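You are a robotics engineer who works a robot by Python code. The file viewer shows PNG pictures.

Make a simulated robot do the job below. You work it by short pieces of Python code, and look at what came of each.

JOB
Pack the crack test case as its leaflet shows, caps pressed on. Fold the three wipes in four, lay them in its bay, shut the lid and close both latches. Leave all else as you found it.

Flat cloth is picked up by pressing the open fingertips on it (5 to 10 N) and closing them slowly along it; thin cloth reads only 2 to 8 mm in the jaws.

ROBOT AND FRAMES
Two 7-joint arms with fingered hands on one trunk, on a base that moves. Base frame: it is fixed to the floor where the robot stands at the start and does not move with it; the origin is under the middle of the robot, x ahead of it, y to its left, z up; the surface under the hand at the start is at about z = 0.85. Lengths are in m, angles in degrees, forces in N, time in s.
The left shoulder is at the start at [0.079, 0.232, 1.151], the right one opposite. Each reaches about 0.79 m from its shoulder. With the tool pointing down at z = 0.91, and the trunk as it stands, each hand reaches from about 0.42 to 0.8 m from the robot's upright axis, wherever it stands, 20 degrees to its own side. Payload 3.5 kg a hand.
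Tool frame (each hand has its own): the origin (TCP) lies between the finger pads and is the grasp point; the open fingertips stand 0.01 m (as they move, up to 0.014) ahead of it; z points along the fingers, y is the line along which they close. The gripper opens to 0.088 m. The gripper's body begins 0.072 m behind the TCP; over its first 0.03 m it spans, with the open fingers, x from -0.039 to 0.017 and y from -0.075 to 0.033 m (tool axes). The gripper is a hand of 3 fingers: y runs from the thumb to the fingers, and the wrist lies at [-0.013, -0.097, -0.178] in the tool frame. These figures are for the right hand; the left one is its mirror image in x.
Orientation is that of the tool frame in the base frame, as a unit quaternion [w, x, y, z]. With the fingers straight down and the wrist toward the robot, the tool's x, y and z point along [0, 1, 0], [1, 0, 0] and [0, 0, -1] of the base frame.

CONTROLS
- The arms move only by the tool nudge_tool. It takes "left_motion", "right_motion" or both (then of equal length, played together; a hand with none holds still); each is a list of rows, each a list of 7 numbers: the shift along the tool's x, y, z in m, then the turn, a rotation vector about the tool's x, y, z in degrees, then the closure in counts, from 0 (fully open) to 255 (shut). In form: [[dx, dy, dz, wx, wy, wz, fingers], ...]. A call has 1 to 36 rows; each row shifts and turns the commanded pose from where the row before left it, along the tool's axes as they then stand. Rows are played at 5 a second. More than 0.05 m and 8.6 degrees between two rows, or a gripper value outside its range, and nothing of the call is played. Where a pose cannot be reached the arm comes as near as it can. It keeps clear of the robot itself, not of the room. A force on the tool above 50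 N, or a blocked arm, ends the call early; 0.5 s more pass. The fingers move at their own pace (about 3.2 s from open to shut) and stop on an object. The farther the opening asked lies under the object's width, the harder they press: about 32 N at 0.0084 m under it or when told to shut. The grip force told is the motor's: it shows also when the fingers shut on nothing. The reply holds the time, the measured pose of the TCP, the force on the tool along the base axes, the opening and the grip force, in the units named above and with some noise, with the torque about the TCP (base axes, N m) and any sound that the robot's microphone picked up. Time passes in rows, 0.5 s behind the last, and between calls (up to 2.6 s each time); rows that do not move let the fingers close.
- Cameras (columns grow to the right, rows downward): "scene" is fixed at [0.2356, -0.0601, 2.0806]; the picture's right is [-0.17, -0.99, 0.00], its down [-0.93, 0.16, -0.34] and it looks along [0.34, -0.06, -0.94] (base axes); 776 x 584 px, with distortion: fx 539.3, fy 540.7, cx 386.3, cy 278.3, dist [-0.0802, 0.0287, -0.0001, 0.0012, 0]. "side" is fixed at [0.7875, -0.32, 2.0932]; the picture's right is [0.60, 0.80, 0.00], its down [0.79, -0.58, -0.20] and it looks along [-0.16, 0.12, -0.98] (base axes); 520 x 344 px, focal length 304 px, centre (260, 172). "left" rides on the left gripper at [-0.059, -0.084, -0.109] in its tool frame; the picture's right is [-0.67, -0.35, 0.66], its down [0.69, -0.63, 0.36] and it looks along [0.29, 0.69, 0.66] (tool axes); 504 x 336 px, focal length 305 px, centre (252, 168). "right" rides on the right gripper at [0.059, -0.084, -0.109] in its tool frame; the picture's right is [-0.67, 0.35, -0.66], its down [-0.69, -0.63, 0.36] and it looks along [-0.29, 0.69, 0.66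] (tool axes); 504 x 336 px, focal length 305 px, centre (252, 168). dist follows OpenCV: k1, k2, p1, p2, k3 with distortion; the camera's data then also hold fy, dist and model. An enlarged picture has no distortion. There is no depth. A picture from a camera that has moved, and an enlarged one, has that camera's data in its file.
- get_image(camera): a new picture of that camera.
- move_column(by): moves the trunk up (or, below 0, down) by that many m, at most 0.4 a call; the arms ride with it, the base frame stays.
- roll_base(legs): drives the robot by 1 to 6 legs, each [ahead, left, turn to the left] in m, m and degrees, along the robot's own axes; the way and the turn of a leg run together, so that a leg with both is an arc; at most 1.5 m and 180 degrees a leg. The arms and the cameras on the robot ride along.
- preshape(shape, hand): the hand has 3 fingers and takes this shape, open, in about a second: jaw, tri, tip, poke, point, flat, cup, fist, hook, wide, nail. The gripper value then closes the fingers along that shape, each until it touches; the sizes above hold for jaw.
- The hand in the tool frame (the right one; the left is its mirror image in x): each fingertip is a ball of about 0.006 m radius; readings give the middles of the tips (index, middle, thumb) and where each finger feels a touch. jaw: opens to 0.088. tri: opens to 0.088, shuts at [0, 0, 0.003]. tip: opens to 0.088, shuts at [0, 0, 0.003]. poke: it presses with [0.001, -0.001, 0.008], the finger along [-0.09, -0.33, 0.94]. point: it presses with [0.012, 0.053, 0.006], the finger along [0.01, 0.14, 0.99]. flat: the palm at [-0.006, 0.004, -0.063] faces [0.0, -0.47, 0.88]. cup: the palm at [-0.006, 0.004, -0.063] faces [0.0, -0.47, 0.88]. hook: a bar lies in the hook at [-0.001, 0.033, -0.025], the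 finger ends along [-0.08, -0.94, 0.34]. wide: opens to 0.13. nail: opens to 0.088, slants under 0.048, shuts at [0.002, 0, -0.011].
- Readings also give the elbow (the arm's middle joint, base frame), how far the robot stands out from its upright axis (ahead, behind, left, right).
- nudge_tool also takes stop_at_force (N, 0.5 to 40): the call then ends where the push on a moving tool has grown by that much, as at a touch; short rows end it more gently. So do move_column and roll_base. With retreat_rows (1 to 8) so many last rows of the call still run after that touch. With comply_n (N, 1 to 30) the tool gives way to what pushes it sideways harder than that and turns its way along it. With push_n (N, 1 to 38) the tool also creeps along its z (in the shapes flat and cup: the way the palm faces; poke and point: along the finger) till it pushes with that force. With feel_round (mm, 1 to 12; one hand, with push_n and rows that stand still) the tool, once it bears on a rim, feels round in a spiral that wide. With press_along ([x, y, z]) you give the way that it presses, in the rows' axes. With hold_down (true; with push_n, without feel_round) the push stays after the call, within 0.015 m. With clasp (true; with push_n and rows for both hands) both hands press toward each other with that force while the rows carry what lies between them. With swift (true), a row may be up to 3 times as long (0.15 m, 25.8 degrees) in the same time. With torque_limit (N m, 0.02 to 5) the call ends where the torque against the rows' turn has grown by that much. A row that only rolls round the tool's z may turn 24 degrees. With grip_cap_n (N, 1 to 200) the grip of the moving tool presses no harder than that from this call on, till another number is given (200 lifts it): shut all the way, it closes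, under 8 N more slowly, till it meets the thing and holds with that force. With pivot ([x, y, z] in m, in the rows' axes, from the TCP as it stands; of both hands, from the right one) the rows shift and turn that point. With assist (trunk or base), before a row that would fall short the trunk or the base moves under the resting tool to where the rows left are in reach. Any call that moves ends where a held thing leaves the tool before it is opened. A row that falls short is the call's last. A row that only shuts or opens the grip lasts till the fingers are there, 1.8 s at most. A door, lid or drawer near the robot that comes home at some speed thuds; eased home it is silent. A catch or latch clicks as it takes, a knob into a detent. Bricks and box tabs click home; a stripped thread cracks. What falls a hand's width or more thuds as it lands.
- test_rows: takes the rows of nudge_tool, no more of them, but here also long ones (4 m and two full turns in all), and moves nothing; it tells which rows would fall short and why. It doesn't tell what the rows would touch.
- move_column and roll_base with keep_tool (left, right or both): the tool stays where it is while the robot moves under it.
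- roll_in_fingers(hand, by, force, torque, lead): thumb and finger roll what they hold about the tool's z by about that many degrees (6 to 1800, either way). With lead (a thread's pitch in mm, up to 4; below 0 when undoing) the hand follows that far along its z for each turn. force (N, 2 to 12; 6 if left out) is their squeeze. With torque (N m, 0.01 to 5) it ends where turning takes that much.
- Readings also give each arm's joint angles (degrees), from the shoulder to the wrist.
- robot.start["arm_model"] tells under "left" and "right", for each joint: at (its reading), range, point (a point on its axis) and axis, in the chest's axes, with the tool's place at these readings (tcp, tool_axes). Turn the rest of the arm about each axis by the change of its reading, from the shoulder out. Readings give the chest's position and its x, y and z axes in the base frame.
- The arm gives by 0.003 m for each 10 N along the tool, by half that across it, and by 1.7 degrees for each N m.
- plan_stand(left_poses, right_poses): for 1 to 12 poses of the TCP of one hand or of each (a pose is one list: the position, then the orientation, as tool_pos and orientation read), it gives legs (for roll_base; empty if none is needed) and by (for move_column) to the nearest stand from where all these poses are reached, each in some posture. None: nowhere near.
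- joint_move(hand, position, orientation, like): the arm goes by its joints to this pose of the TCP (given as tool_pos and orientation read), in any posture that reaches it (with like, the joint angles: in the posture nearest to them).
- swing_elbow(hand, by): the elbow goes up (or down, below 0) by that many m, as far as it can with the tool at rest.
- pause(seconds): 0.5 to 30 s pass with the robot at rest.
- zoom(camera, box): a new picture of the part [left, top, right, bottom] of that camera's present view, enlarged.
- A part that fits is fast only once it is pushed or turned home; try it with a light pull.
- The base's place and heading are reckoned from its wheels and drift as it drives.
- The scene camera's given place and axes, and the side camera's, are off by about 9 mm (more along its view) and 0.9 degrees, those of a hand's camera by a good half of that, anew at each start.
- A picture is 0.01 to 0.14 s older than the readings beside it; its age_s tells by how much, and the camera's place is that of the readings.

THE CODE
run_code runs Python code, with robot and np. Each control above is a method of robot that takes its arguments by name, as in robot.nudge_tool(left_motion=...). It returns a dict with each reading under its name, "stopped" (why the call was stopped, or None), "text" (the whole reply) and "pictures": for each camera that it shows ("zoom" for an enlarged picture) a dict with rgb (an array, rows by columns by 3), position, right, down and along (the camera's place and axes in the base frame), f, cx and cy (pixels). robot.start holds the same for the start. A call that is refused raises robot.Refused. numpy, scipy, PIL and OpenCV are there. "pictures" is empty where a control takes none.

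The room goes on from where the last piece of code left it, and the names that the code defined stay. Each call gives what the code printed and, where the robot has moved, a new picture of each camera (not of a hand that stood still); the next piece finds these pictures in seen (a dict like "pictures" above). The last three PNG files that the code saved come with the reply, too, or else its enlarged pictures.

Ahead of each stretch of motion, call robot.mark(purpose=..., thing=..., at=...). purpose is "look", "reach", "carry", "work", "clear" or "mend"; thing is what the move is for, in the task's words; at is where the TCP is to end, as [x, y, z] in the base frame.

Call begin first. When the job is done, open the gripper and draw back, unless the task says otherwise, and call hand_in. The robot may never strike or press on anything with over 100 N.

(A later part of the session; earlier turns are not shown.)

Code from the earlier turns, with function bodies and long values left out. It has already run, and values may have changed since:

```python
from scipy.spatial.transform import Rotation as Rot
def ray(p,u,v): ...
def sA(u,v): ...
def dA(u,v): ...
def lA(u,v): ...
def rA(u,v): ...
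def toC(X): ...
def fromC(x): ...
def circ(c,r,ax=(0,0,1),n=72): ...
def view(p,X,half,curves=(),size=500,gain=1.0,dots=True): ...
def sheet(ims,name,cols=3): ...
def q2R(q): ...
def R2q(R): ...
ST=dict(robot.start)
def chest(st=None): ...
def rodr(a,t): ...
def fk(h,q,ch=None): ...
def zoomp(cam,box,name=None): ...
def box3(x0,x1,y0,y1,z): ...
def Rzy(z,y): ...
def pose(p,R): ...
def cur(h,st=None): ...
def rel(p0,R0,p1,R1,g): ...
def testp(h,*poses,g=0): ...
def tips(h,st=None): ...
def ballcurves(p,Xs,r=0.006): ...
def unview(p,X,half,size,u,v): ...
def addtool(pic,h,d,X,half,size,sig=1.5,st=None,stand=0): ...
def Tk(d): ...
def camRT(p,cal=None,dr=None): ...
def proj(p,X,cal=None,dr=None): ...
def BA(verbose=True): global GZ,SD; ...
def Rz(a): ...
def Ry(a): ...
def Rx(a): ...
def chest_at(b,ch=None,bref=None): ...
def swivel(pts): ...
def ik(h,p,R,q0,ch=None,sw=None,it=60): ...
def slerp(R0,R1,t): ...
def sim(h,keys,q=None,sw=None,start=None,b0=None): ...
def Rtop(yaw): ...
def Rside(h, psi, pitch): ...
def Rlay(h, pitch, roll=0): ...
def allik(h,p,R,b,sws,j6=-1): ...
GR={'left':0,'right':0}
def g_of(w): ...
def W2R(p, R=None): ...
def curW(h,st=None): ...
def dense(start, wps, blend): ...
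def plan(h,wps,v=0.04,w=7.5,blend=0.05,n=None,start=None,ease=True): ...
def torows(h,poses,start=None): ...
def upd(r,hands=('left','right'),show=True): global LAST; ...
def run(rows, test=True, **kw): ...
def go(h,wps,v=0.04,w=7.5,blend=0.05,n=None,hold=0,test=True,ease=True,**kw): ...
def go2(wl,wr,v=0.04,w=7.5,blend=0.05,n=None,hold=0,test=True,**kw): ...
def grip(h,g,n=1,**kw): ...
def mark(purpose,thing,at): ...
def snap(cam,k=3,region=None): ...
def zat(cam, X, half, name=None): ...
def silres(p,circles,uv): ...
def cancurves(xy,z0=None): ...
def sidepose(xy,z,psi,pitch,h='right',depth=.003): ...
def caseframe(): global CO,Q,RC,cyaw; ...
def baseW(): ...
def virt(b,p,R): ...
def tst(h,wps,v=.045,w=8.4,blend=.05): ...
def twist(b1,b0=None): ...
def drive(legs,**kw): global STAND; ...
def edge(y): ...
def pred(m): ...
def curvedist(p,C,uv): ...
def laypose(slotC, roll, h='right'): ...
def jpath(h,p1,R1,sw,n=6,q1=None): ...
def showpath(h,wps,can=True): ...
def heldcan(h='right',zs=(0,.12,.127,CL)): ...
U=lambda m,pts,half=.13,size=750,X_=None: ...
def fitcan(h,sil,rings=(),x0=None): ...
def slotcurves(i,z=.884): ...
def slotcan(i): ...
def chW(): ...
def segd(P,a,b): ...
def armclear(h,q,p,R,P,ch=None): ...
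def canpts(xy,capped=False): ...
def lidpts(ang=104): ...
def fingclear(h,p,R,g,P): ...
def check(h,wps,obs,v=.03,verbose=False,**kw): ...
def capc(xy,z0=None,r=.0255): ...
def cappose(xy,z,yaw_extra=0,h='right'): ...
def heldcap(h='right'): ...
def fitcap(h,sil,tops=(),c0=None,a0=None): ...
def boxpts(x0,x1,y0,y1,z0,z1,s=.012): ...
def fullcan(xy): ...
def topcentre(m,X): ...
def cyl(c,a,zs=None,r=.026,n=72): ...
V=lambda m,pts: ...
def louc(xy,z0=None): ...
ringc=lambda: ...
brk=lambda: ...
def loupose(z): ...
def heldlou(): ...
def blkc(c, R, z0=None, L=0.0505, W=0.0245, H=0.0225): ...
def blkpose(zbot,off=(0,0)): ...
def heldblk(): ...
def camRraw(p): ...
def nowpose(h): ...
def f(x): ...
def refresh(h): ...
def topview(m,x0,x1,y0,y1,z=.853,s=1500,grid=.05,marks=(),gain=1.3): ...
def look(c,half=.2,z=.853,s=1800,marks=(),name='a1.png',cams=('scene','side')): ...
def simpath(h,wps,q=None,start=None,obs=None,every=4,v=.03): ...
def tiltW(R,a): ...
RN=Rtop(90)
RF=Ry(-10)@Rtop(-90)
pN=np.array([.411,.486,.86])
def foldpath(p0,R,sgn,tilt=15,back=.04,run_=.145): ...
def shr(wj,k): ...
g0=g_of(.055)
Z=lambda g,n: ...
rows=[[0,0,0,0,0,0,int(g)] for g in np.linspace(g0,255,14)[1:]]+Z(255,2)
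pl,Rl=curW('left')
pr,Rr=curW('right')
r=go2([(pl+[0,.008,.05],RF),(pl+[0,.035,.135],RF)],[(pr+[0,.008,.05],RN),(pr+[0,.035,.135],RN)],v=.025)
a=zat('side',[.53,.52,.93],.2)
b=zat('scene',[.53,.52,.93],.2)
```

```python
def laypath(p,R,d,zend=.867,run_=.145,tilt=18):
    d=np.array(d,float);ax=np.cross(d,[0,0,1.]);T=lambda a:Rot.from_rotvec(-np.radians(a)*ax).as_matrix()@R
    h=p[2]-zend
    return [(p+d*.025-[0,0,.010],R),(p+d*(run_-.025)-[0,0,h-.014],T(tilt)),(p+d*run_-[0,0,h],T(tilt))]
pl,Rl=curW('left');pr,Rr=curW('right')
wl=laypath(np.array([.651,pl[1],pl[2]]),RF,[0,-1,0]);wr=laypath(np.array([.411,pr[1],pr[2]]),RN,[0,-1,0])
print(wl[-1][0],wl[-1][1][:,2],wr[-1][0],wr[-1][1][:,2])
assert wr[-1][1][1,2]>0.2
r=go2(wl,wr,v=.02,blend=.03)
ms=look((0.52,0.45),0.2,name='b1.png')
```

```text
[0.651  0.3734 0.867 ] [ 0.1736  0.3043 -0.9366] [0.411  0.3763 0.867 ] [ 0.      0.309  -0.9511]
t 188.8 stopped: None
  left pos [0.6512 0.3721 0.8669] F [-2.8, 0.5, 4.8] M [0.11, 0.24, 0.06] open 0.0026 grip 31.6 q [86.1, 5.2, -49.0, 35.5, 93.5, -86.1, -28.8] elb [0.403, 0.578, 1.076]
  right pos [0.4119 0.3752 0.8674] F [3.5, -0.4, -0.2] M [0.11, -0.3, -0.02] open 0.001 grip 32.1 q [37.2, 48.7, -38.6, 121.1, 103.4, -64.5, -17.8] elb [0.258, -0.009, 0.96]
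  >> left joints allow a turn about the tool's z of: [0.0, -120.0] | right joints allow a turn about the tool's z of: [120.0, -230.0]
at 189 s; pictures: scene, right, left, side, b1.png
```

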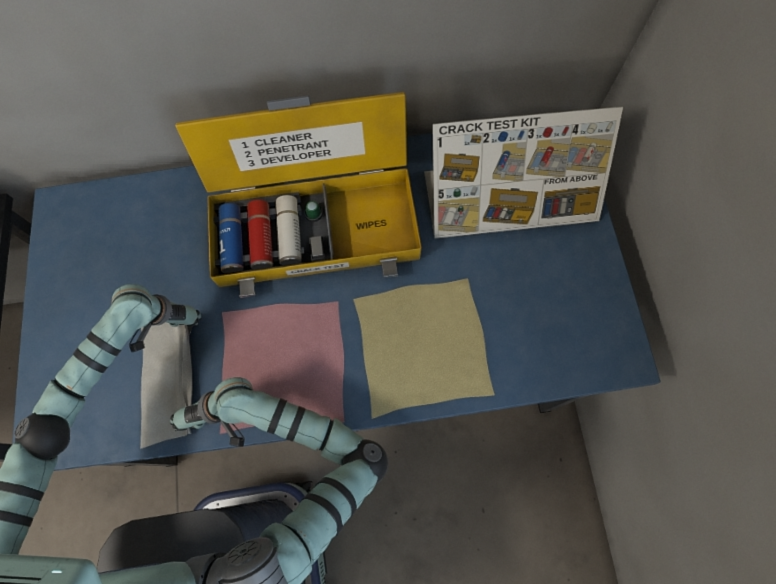

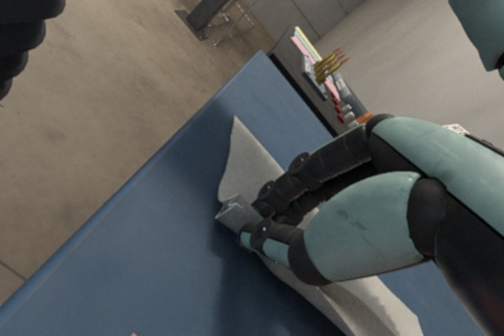

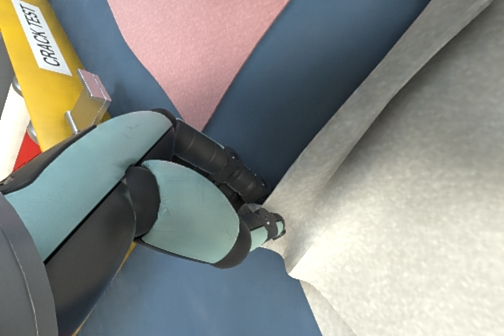

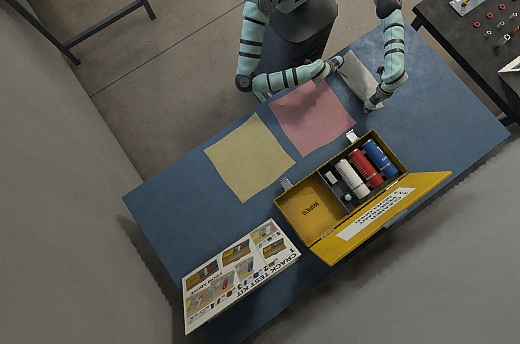

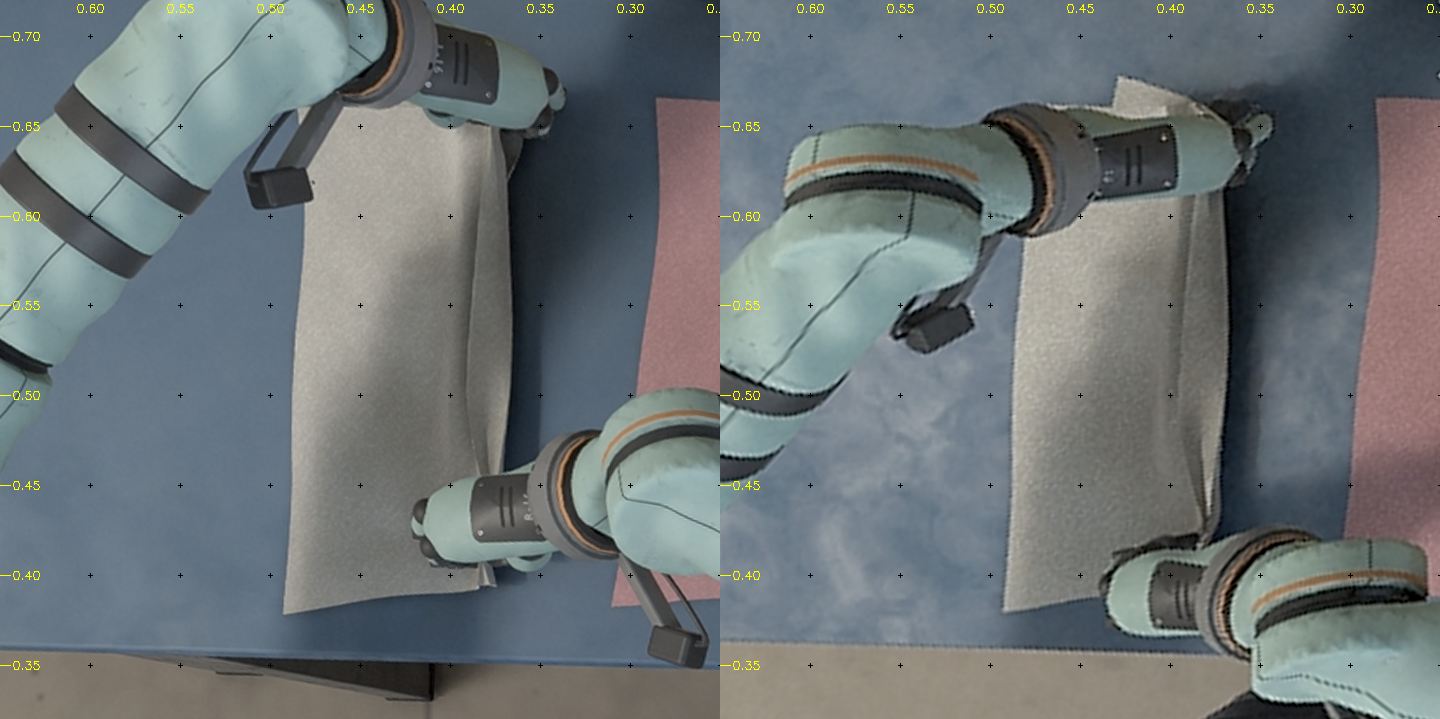

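```python
pl,Rl=curW('left');pr,Rr=curW('right')
mark('clear','white wipe',[.5,.36,.98])
g1=g_of(.026)
def release(h,d,R1,p1,g1=g1):
    p,R=curW(h);d=np.array(d,float)
    return [(p+d*.002+[0,0,.001],R,225),(p+d*.010+[0,0,.004],R,g1),(p+d*.012+[0,0,.006],R,g1)]
rows={}
for h in('left','right'):
    p,R=curW(h);d=np.array([0,-1.,0])
    P=[(p+d*.001,R,235),(p+d*.004+[0,0,.001],R,215),(p+d*.007+[0,0,.002],R,195),(p+d*.010+[0,0,.003],R,g1),(p+d*.012+[0,0,.005],R,g1),(p+d*.016+[0,0,.014],R,g1),(p+d*.020+[0,0,.03],R,g1)]
    end=(np.array([.58,.52,.99]),Rtop(-40),g0) if h=='left' else (np.array([.45,.30,.99]),Rtop(40),g0)
    GRs=GR[h];GR[h]=g1
    P+=plan(h,[(p+d*.02+[0,0,.07],R),end],start=P[-1][:2],n=9,blend=.04);GR[h]=GRs
    rows[h]=torows(h,P)
r=run(rows)
ms=look((0.52,0.45),0.2,name='b1.png')
```

```text
t 192.9 stopped: None
  left pos [0.5798 0.5201 0.9899] F [-0.4, -2.0, -0.6] M [0.14, -0.23, -0.12] open 0.0559 grip 0.1 q [70.5, 49.2, -42.3, 105.1, 92.7, -90.5, 49.4] elb [0.371, 0.817, 1.078]
  right pos [0.4499 0.301  0.9891] F [-2.0, 0.1, 1.2] M [0.2, -0.19, -0.23] open 0.0543 grip 0.0 q [65.1, 68.8, -42.8, 136.8, 94.2, -86.4, 66.9] elb [0.301, -0.047, 1.113]
  >> left joints allow a turn about the tool's z of: [100.0, -130.0] | right joints allow a turn about the tool's z of: [70.0, -100.0]
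at 193 s; pictures: scene, right, left, side, b1.png
```

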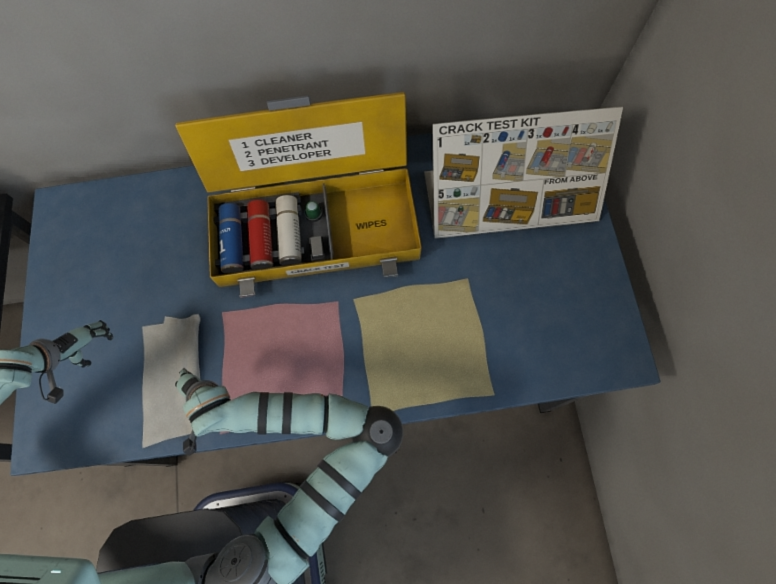

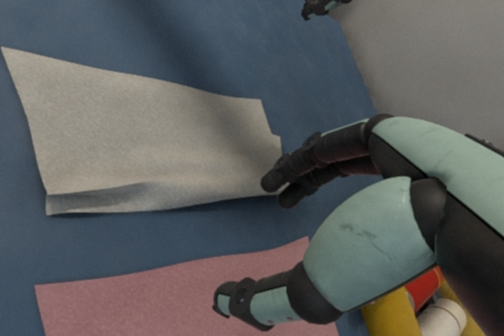

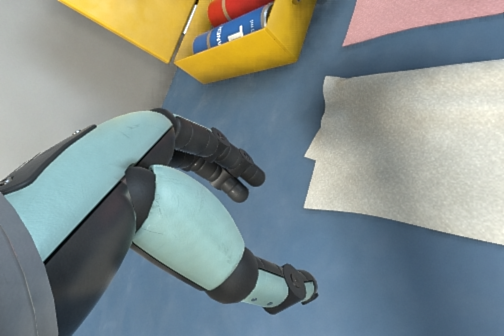

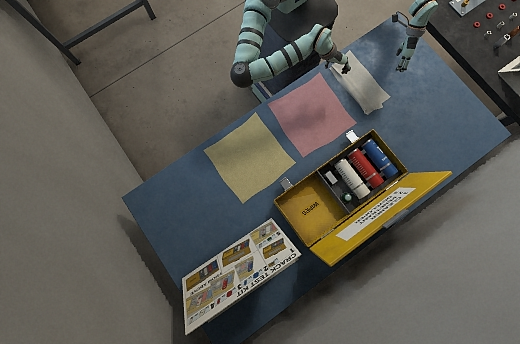

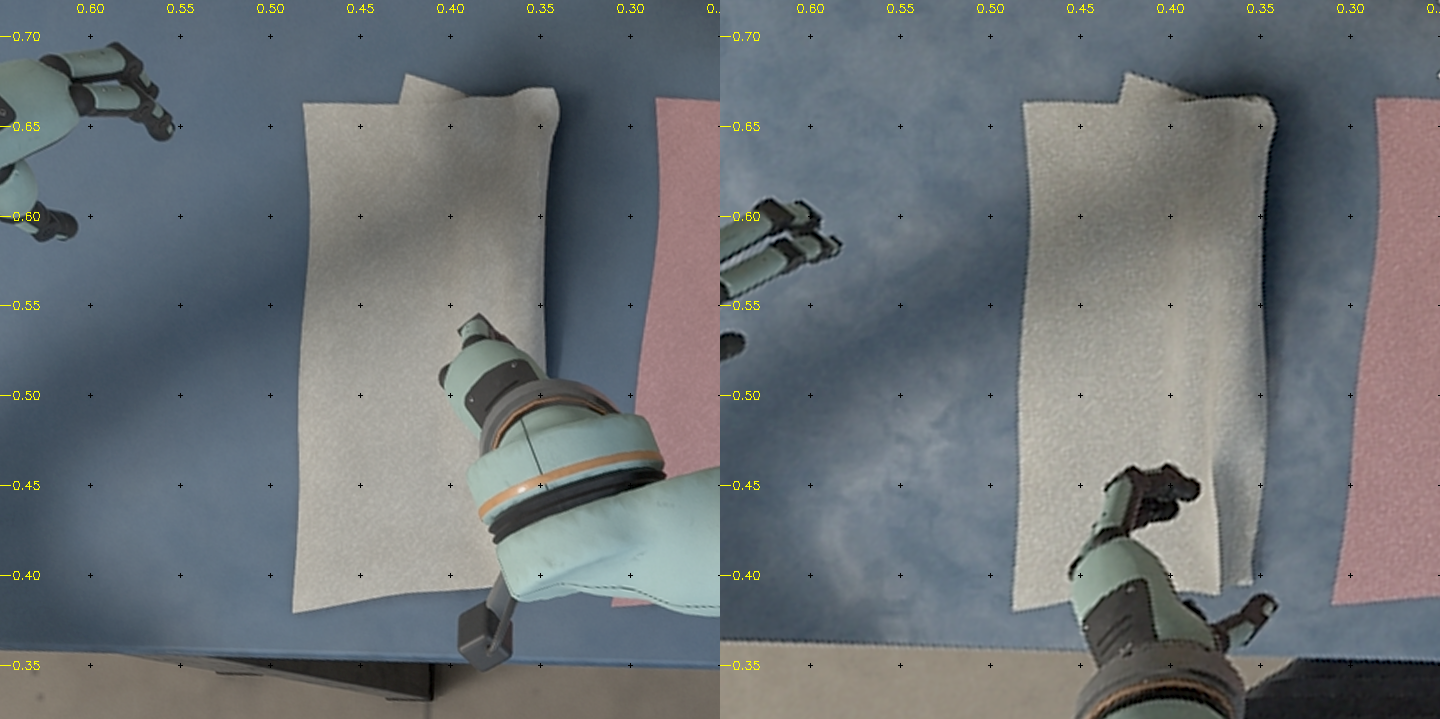

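```python
a=zat('right',[.40,.38,.856],.05,'b1.png');b=zat('left',[.665,.38,.856],.05,'b2.png');c=zat('right',[.62,.38,.856],.06,'b3.png')
```

```text
at 193 s; pictures: b1.png, b2.png, b3.png
```

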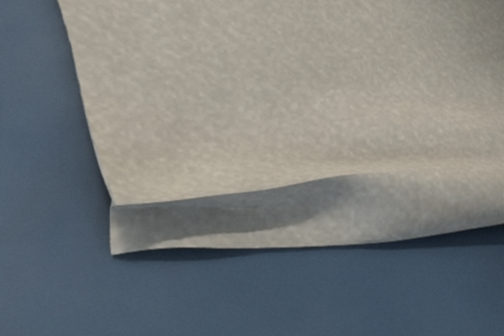

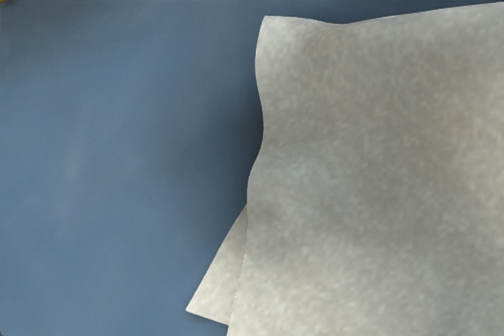

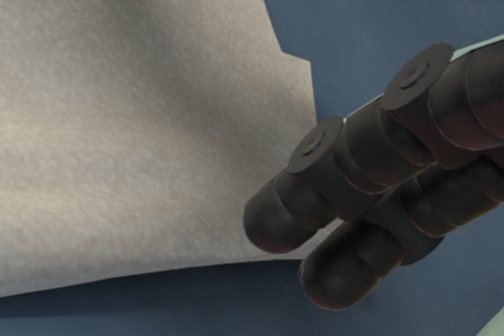

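```python
X=np.array([.66,.42,.853])
ms=[zat(k,X,.09) for k in('scene','side','left')]
sheet([topview(m,.60,.72,.33,.51,.853,3500) for m in ms],'b1.png',3)
```

```text
at 193 s; pictures: b1.png
```

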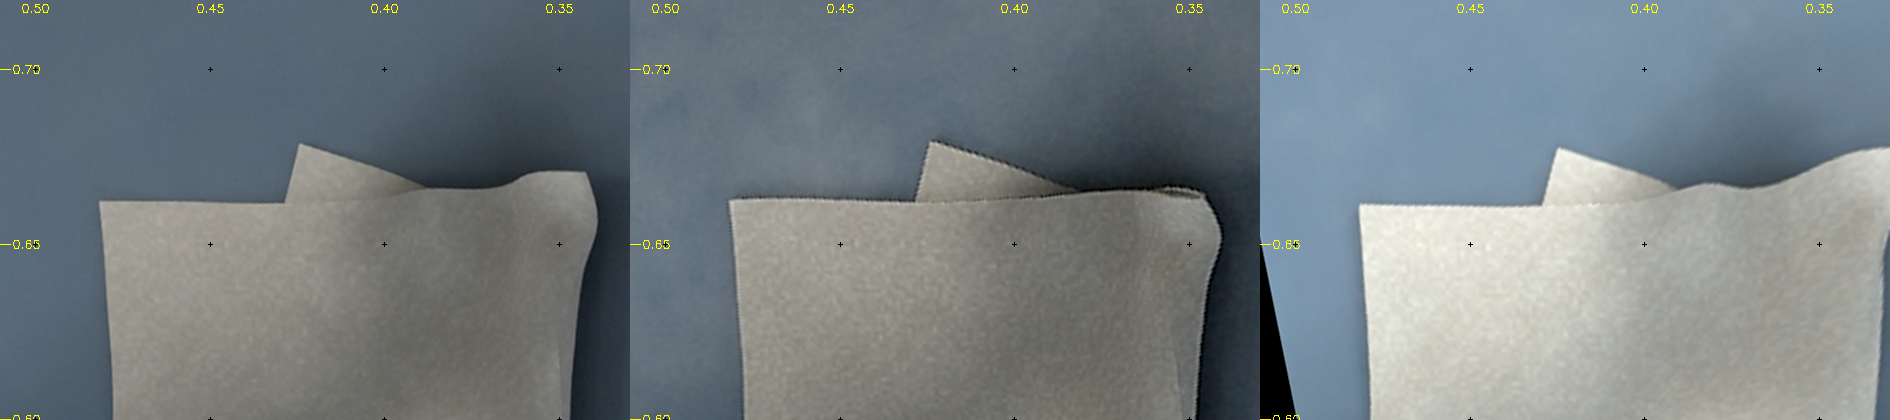

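```python
mark('mend','white wipe',[.671,.475,.86])
r=robot.preshape(shape='poke',hand='left');upd(r,['left']);GR['left']=0
print([l for l in r['text'].split('\n') if 'left_finger' in l])
Rp=Rz(-40)@Ry(-15)@Rtop(0);print(Rp@[.09,-.33,.94], Rp[:,2])
```

```text
t 194.5 stopped: None
  left pos [0.5797 0.52   0.9898] F [-0.4, -2.1, -0.7] M [0.16, -0.24, -0.12] open 0.0 grip 0.0 q [70.5, 49.2, -42.3, 105.1, 92.7, -90.5, 49.4] elb [0.371, 0.817, 1.078]
['left_fingertips: [[-0.0022, 0.0052, 0.0039], [0.0079, -0.0027, -0.0353], [-0.0095, 0.0015, -0.032]]']
[ 0.      0.1175 -0.9934] [ 0.1983 -0.1664 -0.9659]
at 195 s; pictures: scene, left, side
```

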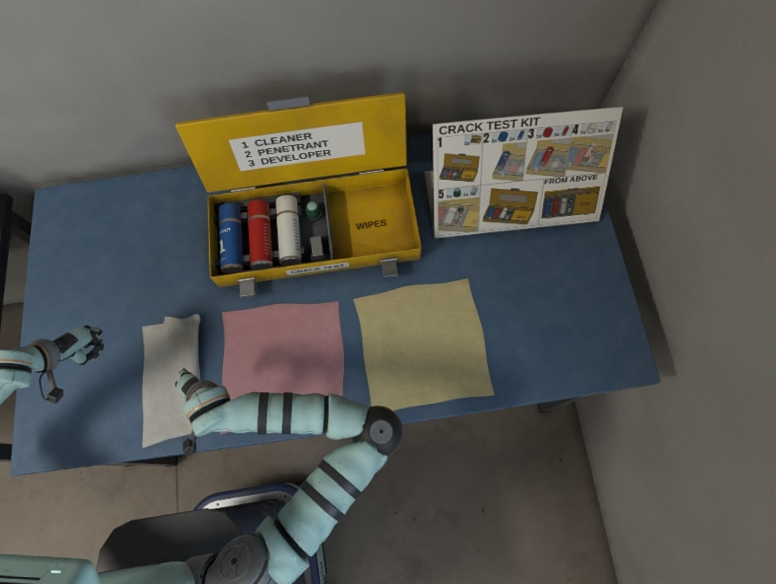

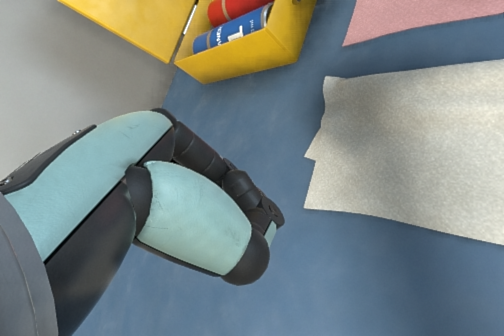

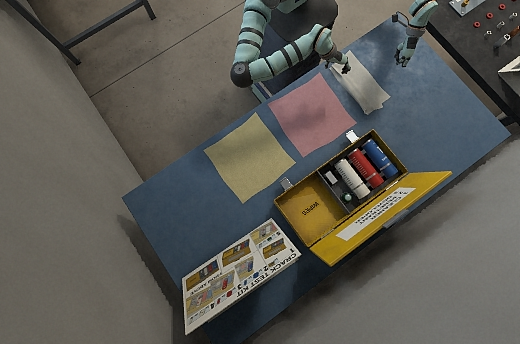

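```python
def tips(h):
    p,R=curW(h);return np.array([p+R@t for t in np.array(ST[h+'_fingertips'])])
tc=np.array([-.0016,.001,.0026])
c0=np.array([.672,.420,.852+.006])
p1=c0-Rp@tc
r=go('left',[(p1+[-.005,.005,.04],Rp),(p1+[0,0,.005],Rp)],blend=.03)
print(ST['left_fingertips'],tips('left'))
X=np.array([.66,.42,.853]);a=zat('left',X,.05,'b1.png')
```

```text
t 196.4 stopped: None
  left pos [0.6721 0.4224 0.8657] F [-0.5, -1.6, 3.4] M [0.44, 0.08, 0.12] open 0.0 grip 0.1 q [62.1, 25.8, -44.8, 77.5, 58.9, -55.5, 27.8] elb [0.373, 0.721, 0.988]
  >> left joints allow a turn about the tool's z of: [70.0, -120.0]
[[-0.0021, -0.0003, 0.0027], [0.0083, -0.003, -0.0404], [-0.0049, -0.0022, -0.0344]] [[0.6711 0.4205 0.863 ]
 [0.6673 0.4374 0.9039]
 [0.6606 0.4258 0.8984]]
at 196 s; pictures: scene, left, side, b1.png
```

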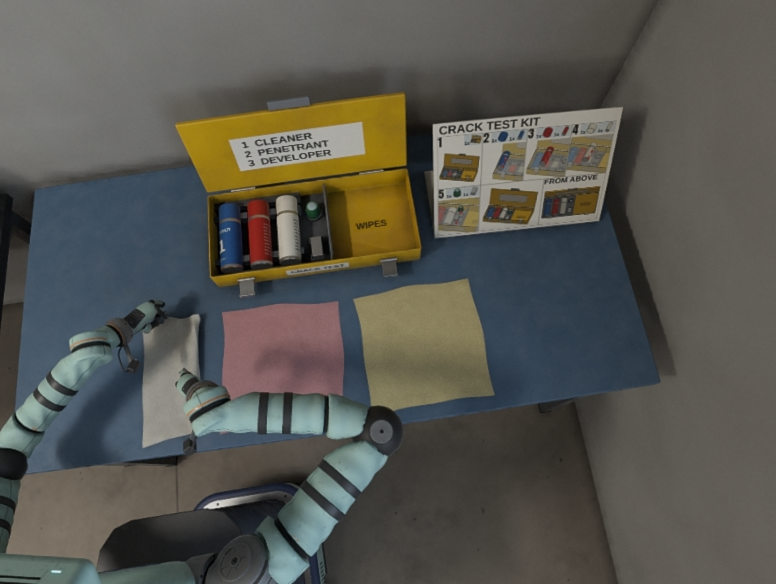

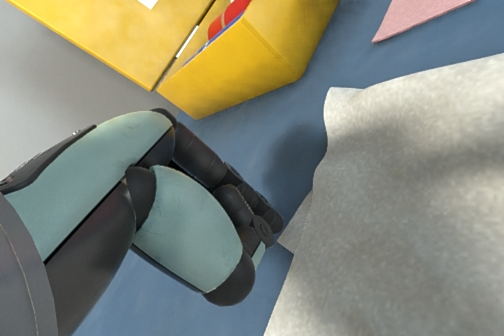

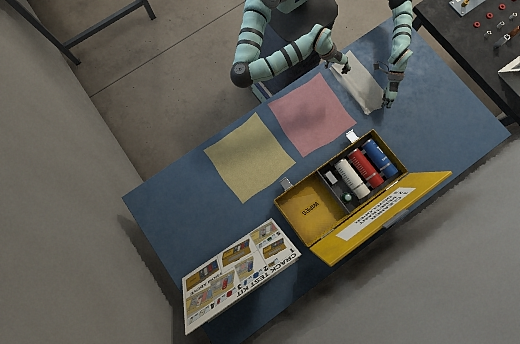

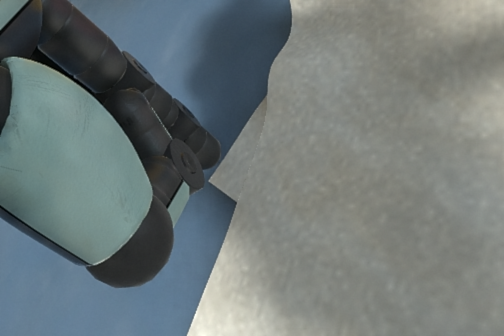

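```python
p,R=curW('left');a=p+[.0005,0,-.0065]
P=[(p+[.0003,0,-.004],R,0),(a,R,0),(a,R,0),(a,R,0)]+[(a+np.array([-.001,.053,0])*s,R,0) for s in(.06,.18,.33,.5,.67,.82,.94,1)]
r=run({'left':torows('left',P)},False,push_n=7)
print(tips('left')[0])
X=np.array([.66,.42,.853])
ms=[zat(k,X,.09) for k in('scene','side','left')]
sheet([topview(m,.56,.72,.33,.51,.853,3500) for m in ms],'b1.png',3)
```

```text
t 199.2 stopped: None
  left pos [0.6717 0.4747 0.8587] F [-0.4, -4.1, 5.0] M [0.28, -0.13, 0.21] open 0.0 grip 0.2 q [58.5, 32.6, -43.5, 80.9, 63.7, -53.1, 22.2] elb [0.36, 0.76, 0.986]
  >> left joints allow a turn about the tool's z of: [70.0, -140.0]
[0.6718 0.4723 0.8572]
at 199 s; pictures: scene, left, side, b1.png
```

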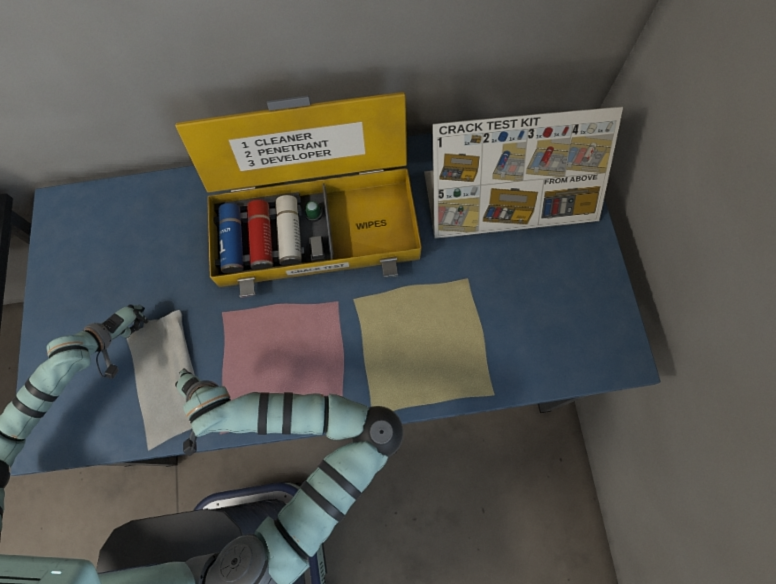

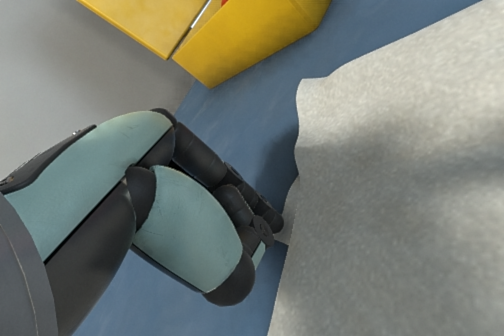

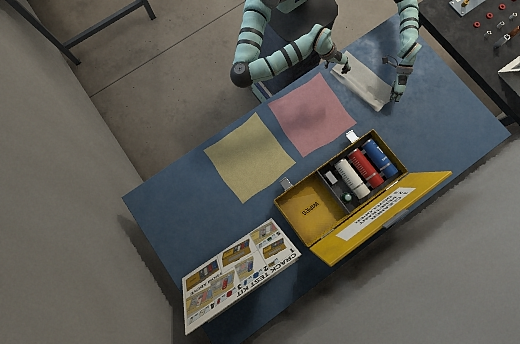

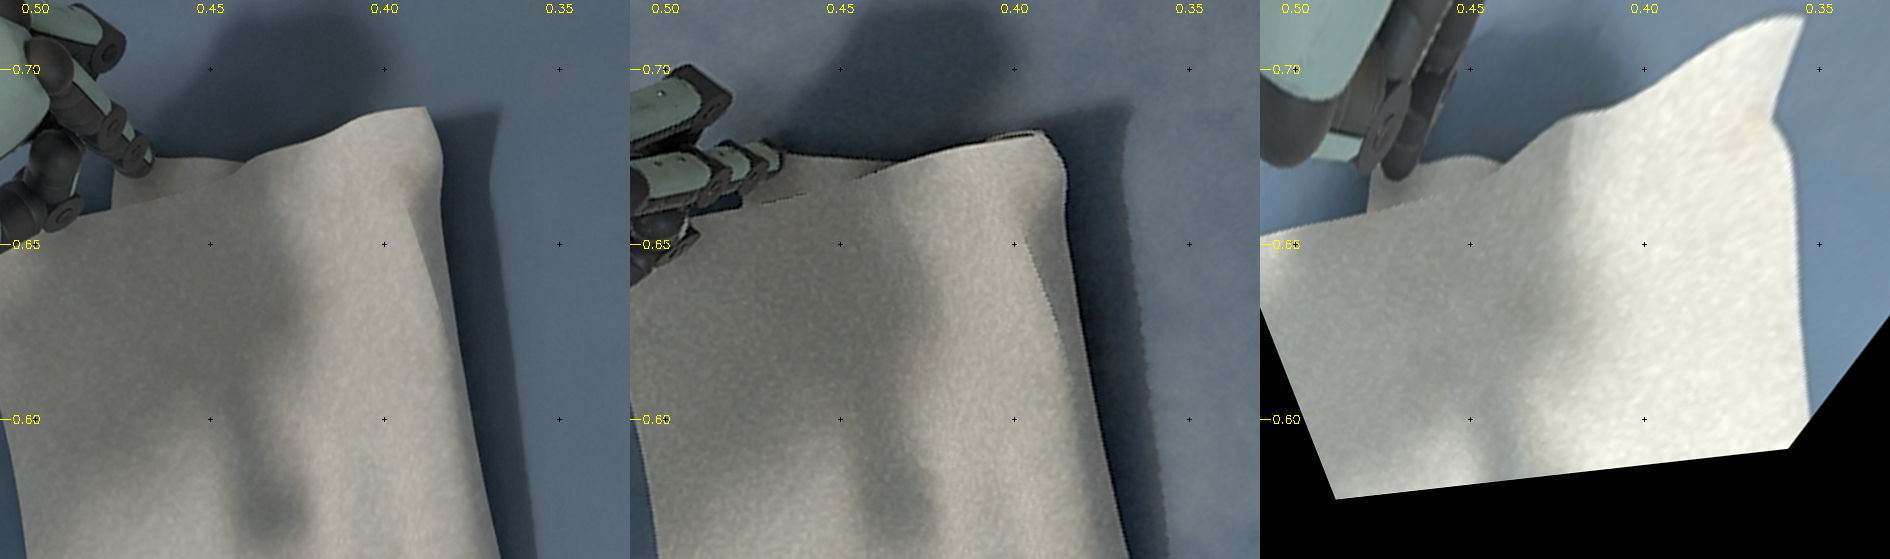

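```python
X=np.array([.66,.40,.865])
a=zat('right',X,.06);b=zat('left',X,.05);c=zat('side',X,.05);d=zat('scene',X,.05)
sheet([view(m,X,.06,size=700,gain=1.3) for m in(a,b,c,d)],'b1.png',2)
ms=look((0.52,0.45),0.2,name='b2.png')
```

```text
at 199 s; pictures: b1.png, b2.png
```

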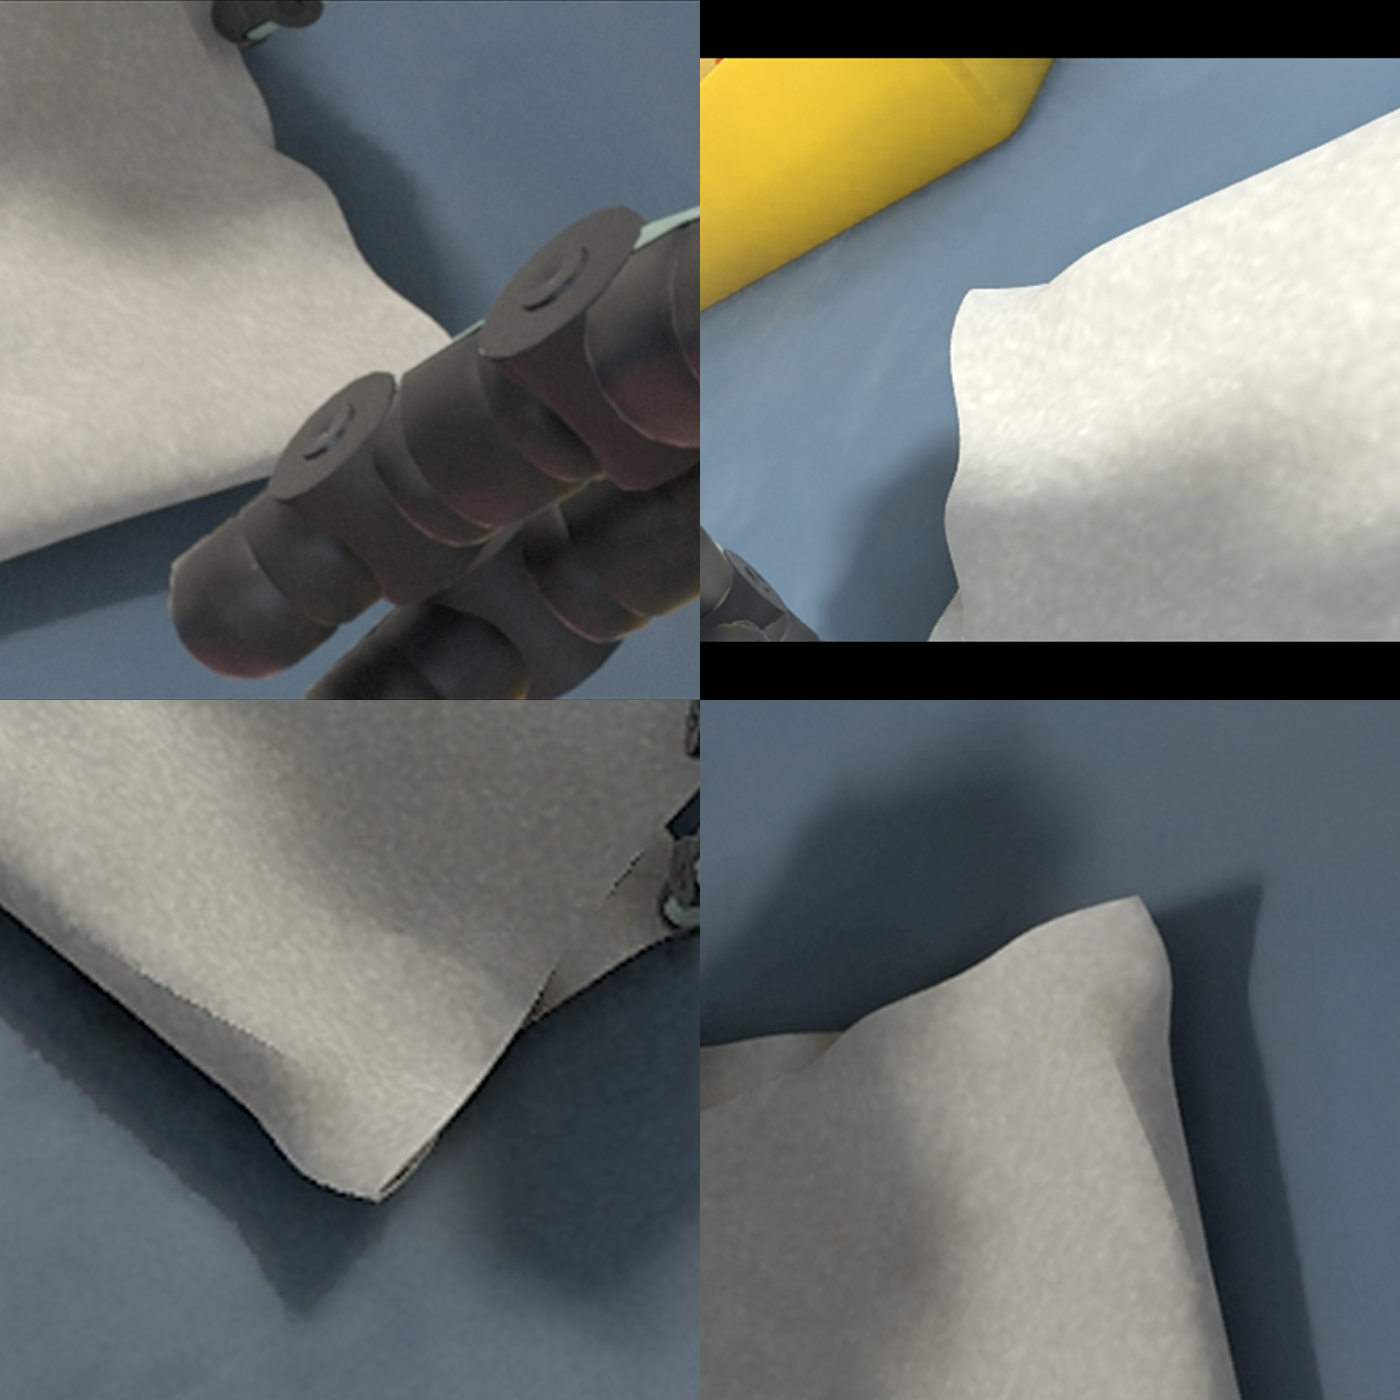

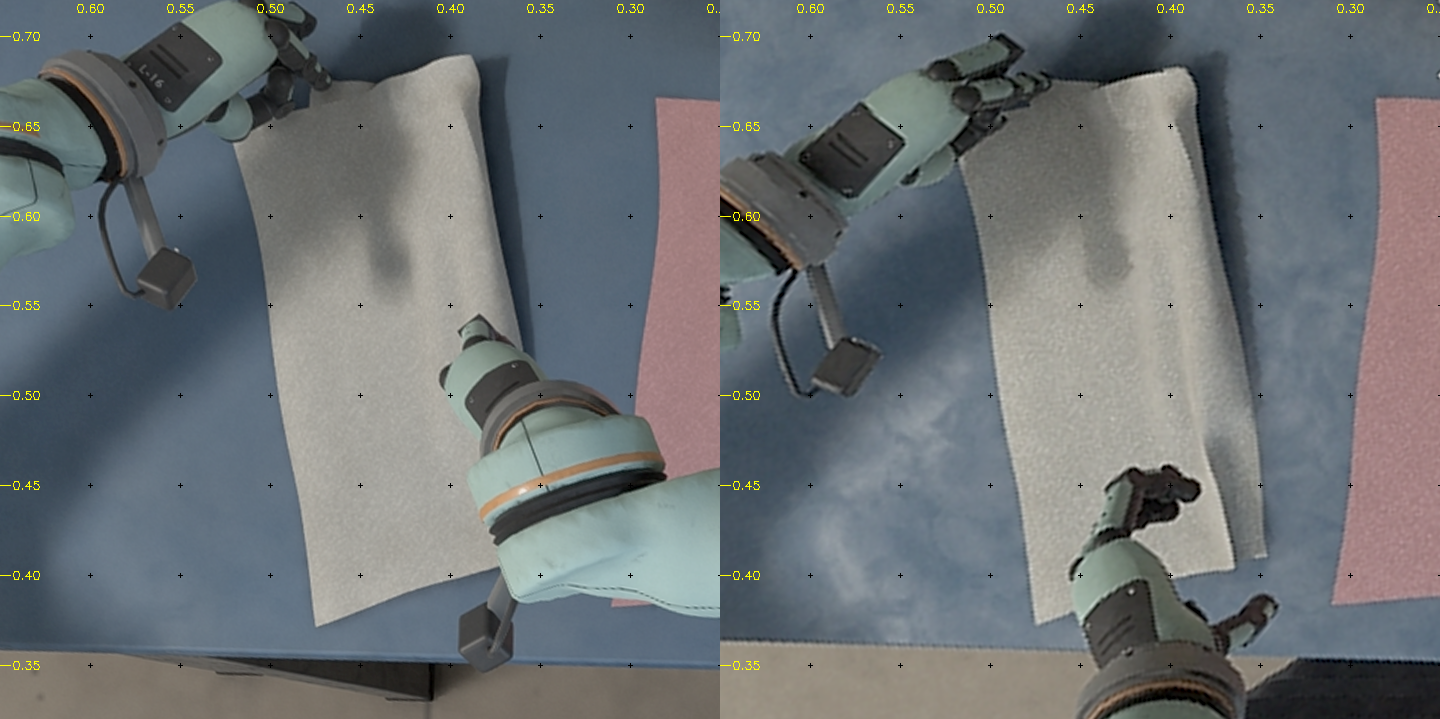

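```python
Rm=Rz(65)@Ry(6)@Rtop(0);gm=g_of(.024)
ft=np.array([-.002,.018,.003])
c0=np.array([.664,.391,.853+.006]);p1=c0-Rm@ft
w_=[(p1+[-.03,-.015,.07],Rm,gm),(p1+[0,0,.03],Rm,gm),(p1+[0,0,.004],Rm,gm)]
print(tst('right',w_+[(p1+[0,-.045,0],Rm,gm)]));simpath('right',w_)
mark('mend','white wipe',p1+[0,-.04,0])
r=go('right',w_,blend=.03);print(tips('right'))
X=np.array([.66,.42,.853])
ms=[zat(k,X,.09) for k in('scene','side','left')]
sheet([topview(m,.56,.72,.33,.51,.853,3500) for m in ms],'b1.png',3)
```

```text
[9] every row is in reach
r [0.558 0.338 0.955] [ 69.  50. -47. 103.  99. -84.  31.] e0.000 elb [0.36 0.03 1.07] sw -72
r [0.651 0.374 0.897] [ 75.  30. -48.  64. 101. -83.  -1.] e0.000 elb [0.4  0.13 1.06] sw -64
r [0.655 0.376 0.868] [ 73.  28. -48.  61.  99. -80.  -5.] e0.000 elb [0.4  0.14 1.04] sw -64
t 202.2 stopped: None
  right pos [0.6555 0.3757 0.8682] F [-1.6, 0.8, 3.0] M [-0.03, -0.19, -0.08] open 0.0234 grip 0.1 q [73.1, 28.7, -47.9, 62.5, 98.6, -80.1, -3.1] elb [0.394, 0.129, 1.043]
  >> right joints allow a turn about the tool's z of: [130.0, -30.0]
[[0.6579 0.3937 0.8633]
 [0.6715 0.3875 0.8626]
 [0.6476 0.3593 0.8683]]
at 202 s; pictures: scene, right, side, b1.png
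```

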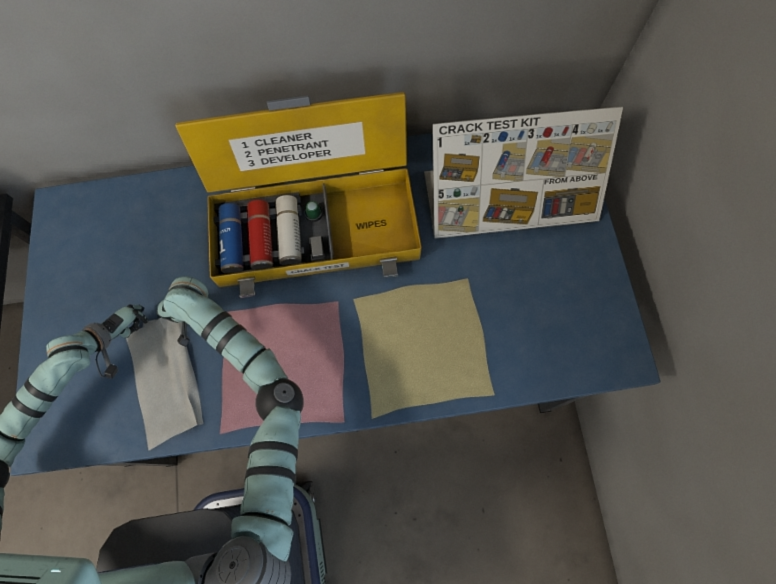

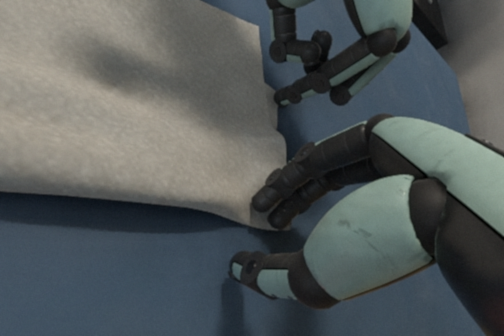

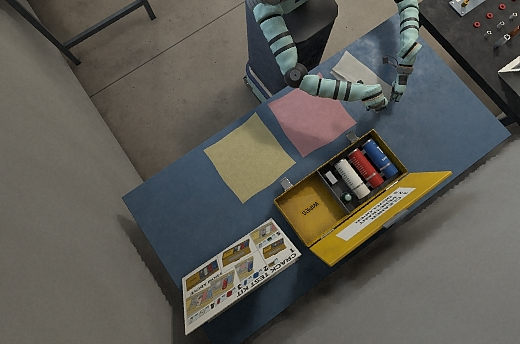

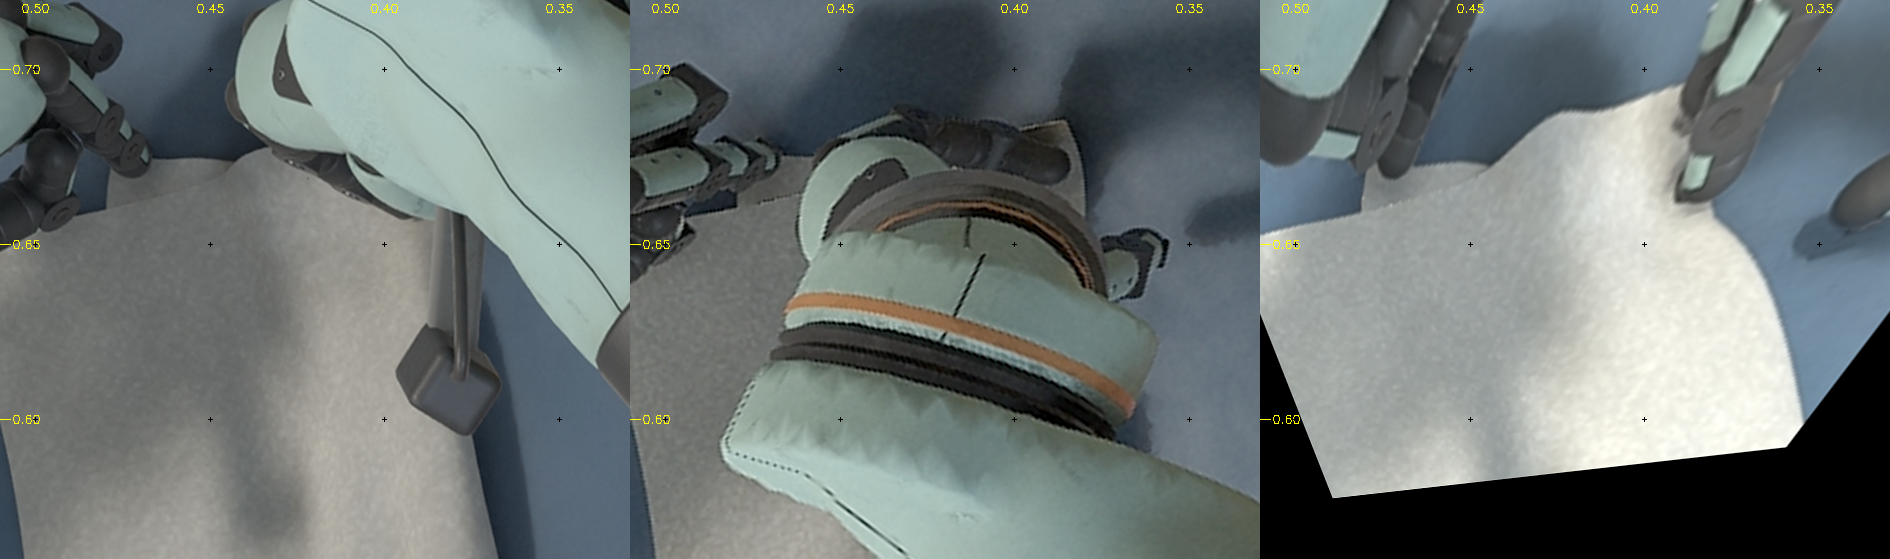

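```python
p,R=curW('right');a=p+[0,0,-.004]
P=[(a,R,gm)]*4+[(a+np.array([-.008,-.040,0])*s,R,gm) for s in(.06,.18,.33,.5,.67,.82,.94,1)]
r=run({'right':torows('right',P),'left':Z(0,len(P))},False,push_n=8)
print(tips('left')[0],tips('right'))
ms=[zat(k,X,.09) for k in('scene','side','left')]
sheet([topview(m,.56,.72,.33,.51,.853,3500) for m in ms],'b1.png',3)
```

```text
t 205.2 stopped: None
  right pos [0.6474 0.3369 0.8645] F [-0.3, 2.6, 4.8] M [0.37, -0.04, 0.05] open 0.0255 grip 0.2 q [69.2, 34.3, -46.3, 68.0, 100.3, -80.8, -4.5] elb [0.382, 0.095, 1.035]
  left pos [0.6712 0.4757 0.8582] F [-0.1, -4.7, 6.8] M [0.21, -0.23, 0.17] open 0.0 grip 0.0 q [58.4, 32.7, -43.4, 81.1, 63.6, -53.0, 22.4] elb [0.359, 0.76, 0.985]
  >> left joints allow a turn about the tool's z of: [70.0, -140.0] | right joints allow a turn about the tool's z of: [150.0, -40.0]
[0.6699 0.4741 0.8568] [[0.6515 0.3572 0.8592]
 [0.6632 0.3494 0.8597]
 [0.6395 0.319  0.863 ]]
at 205 s; pictures: scene, right, side, b1.png
```

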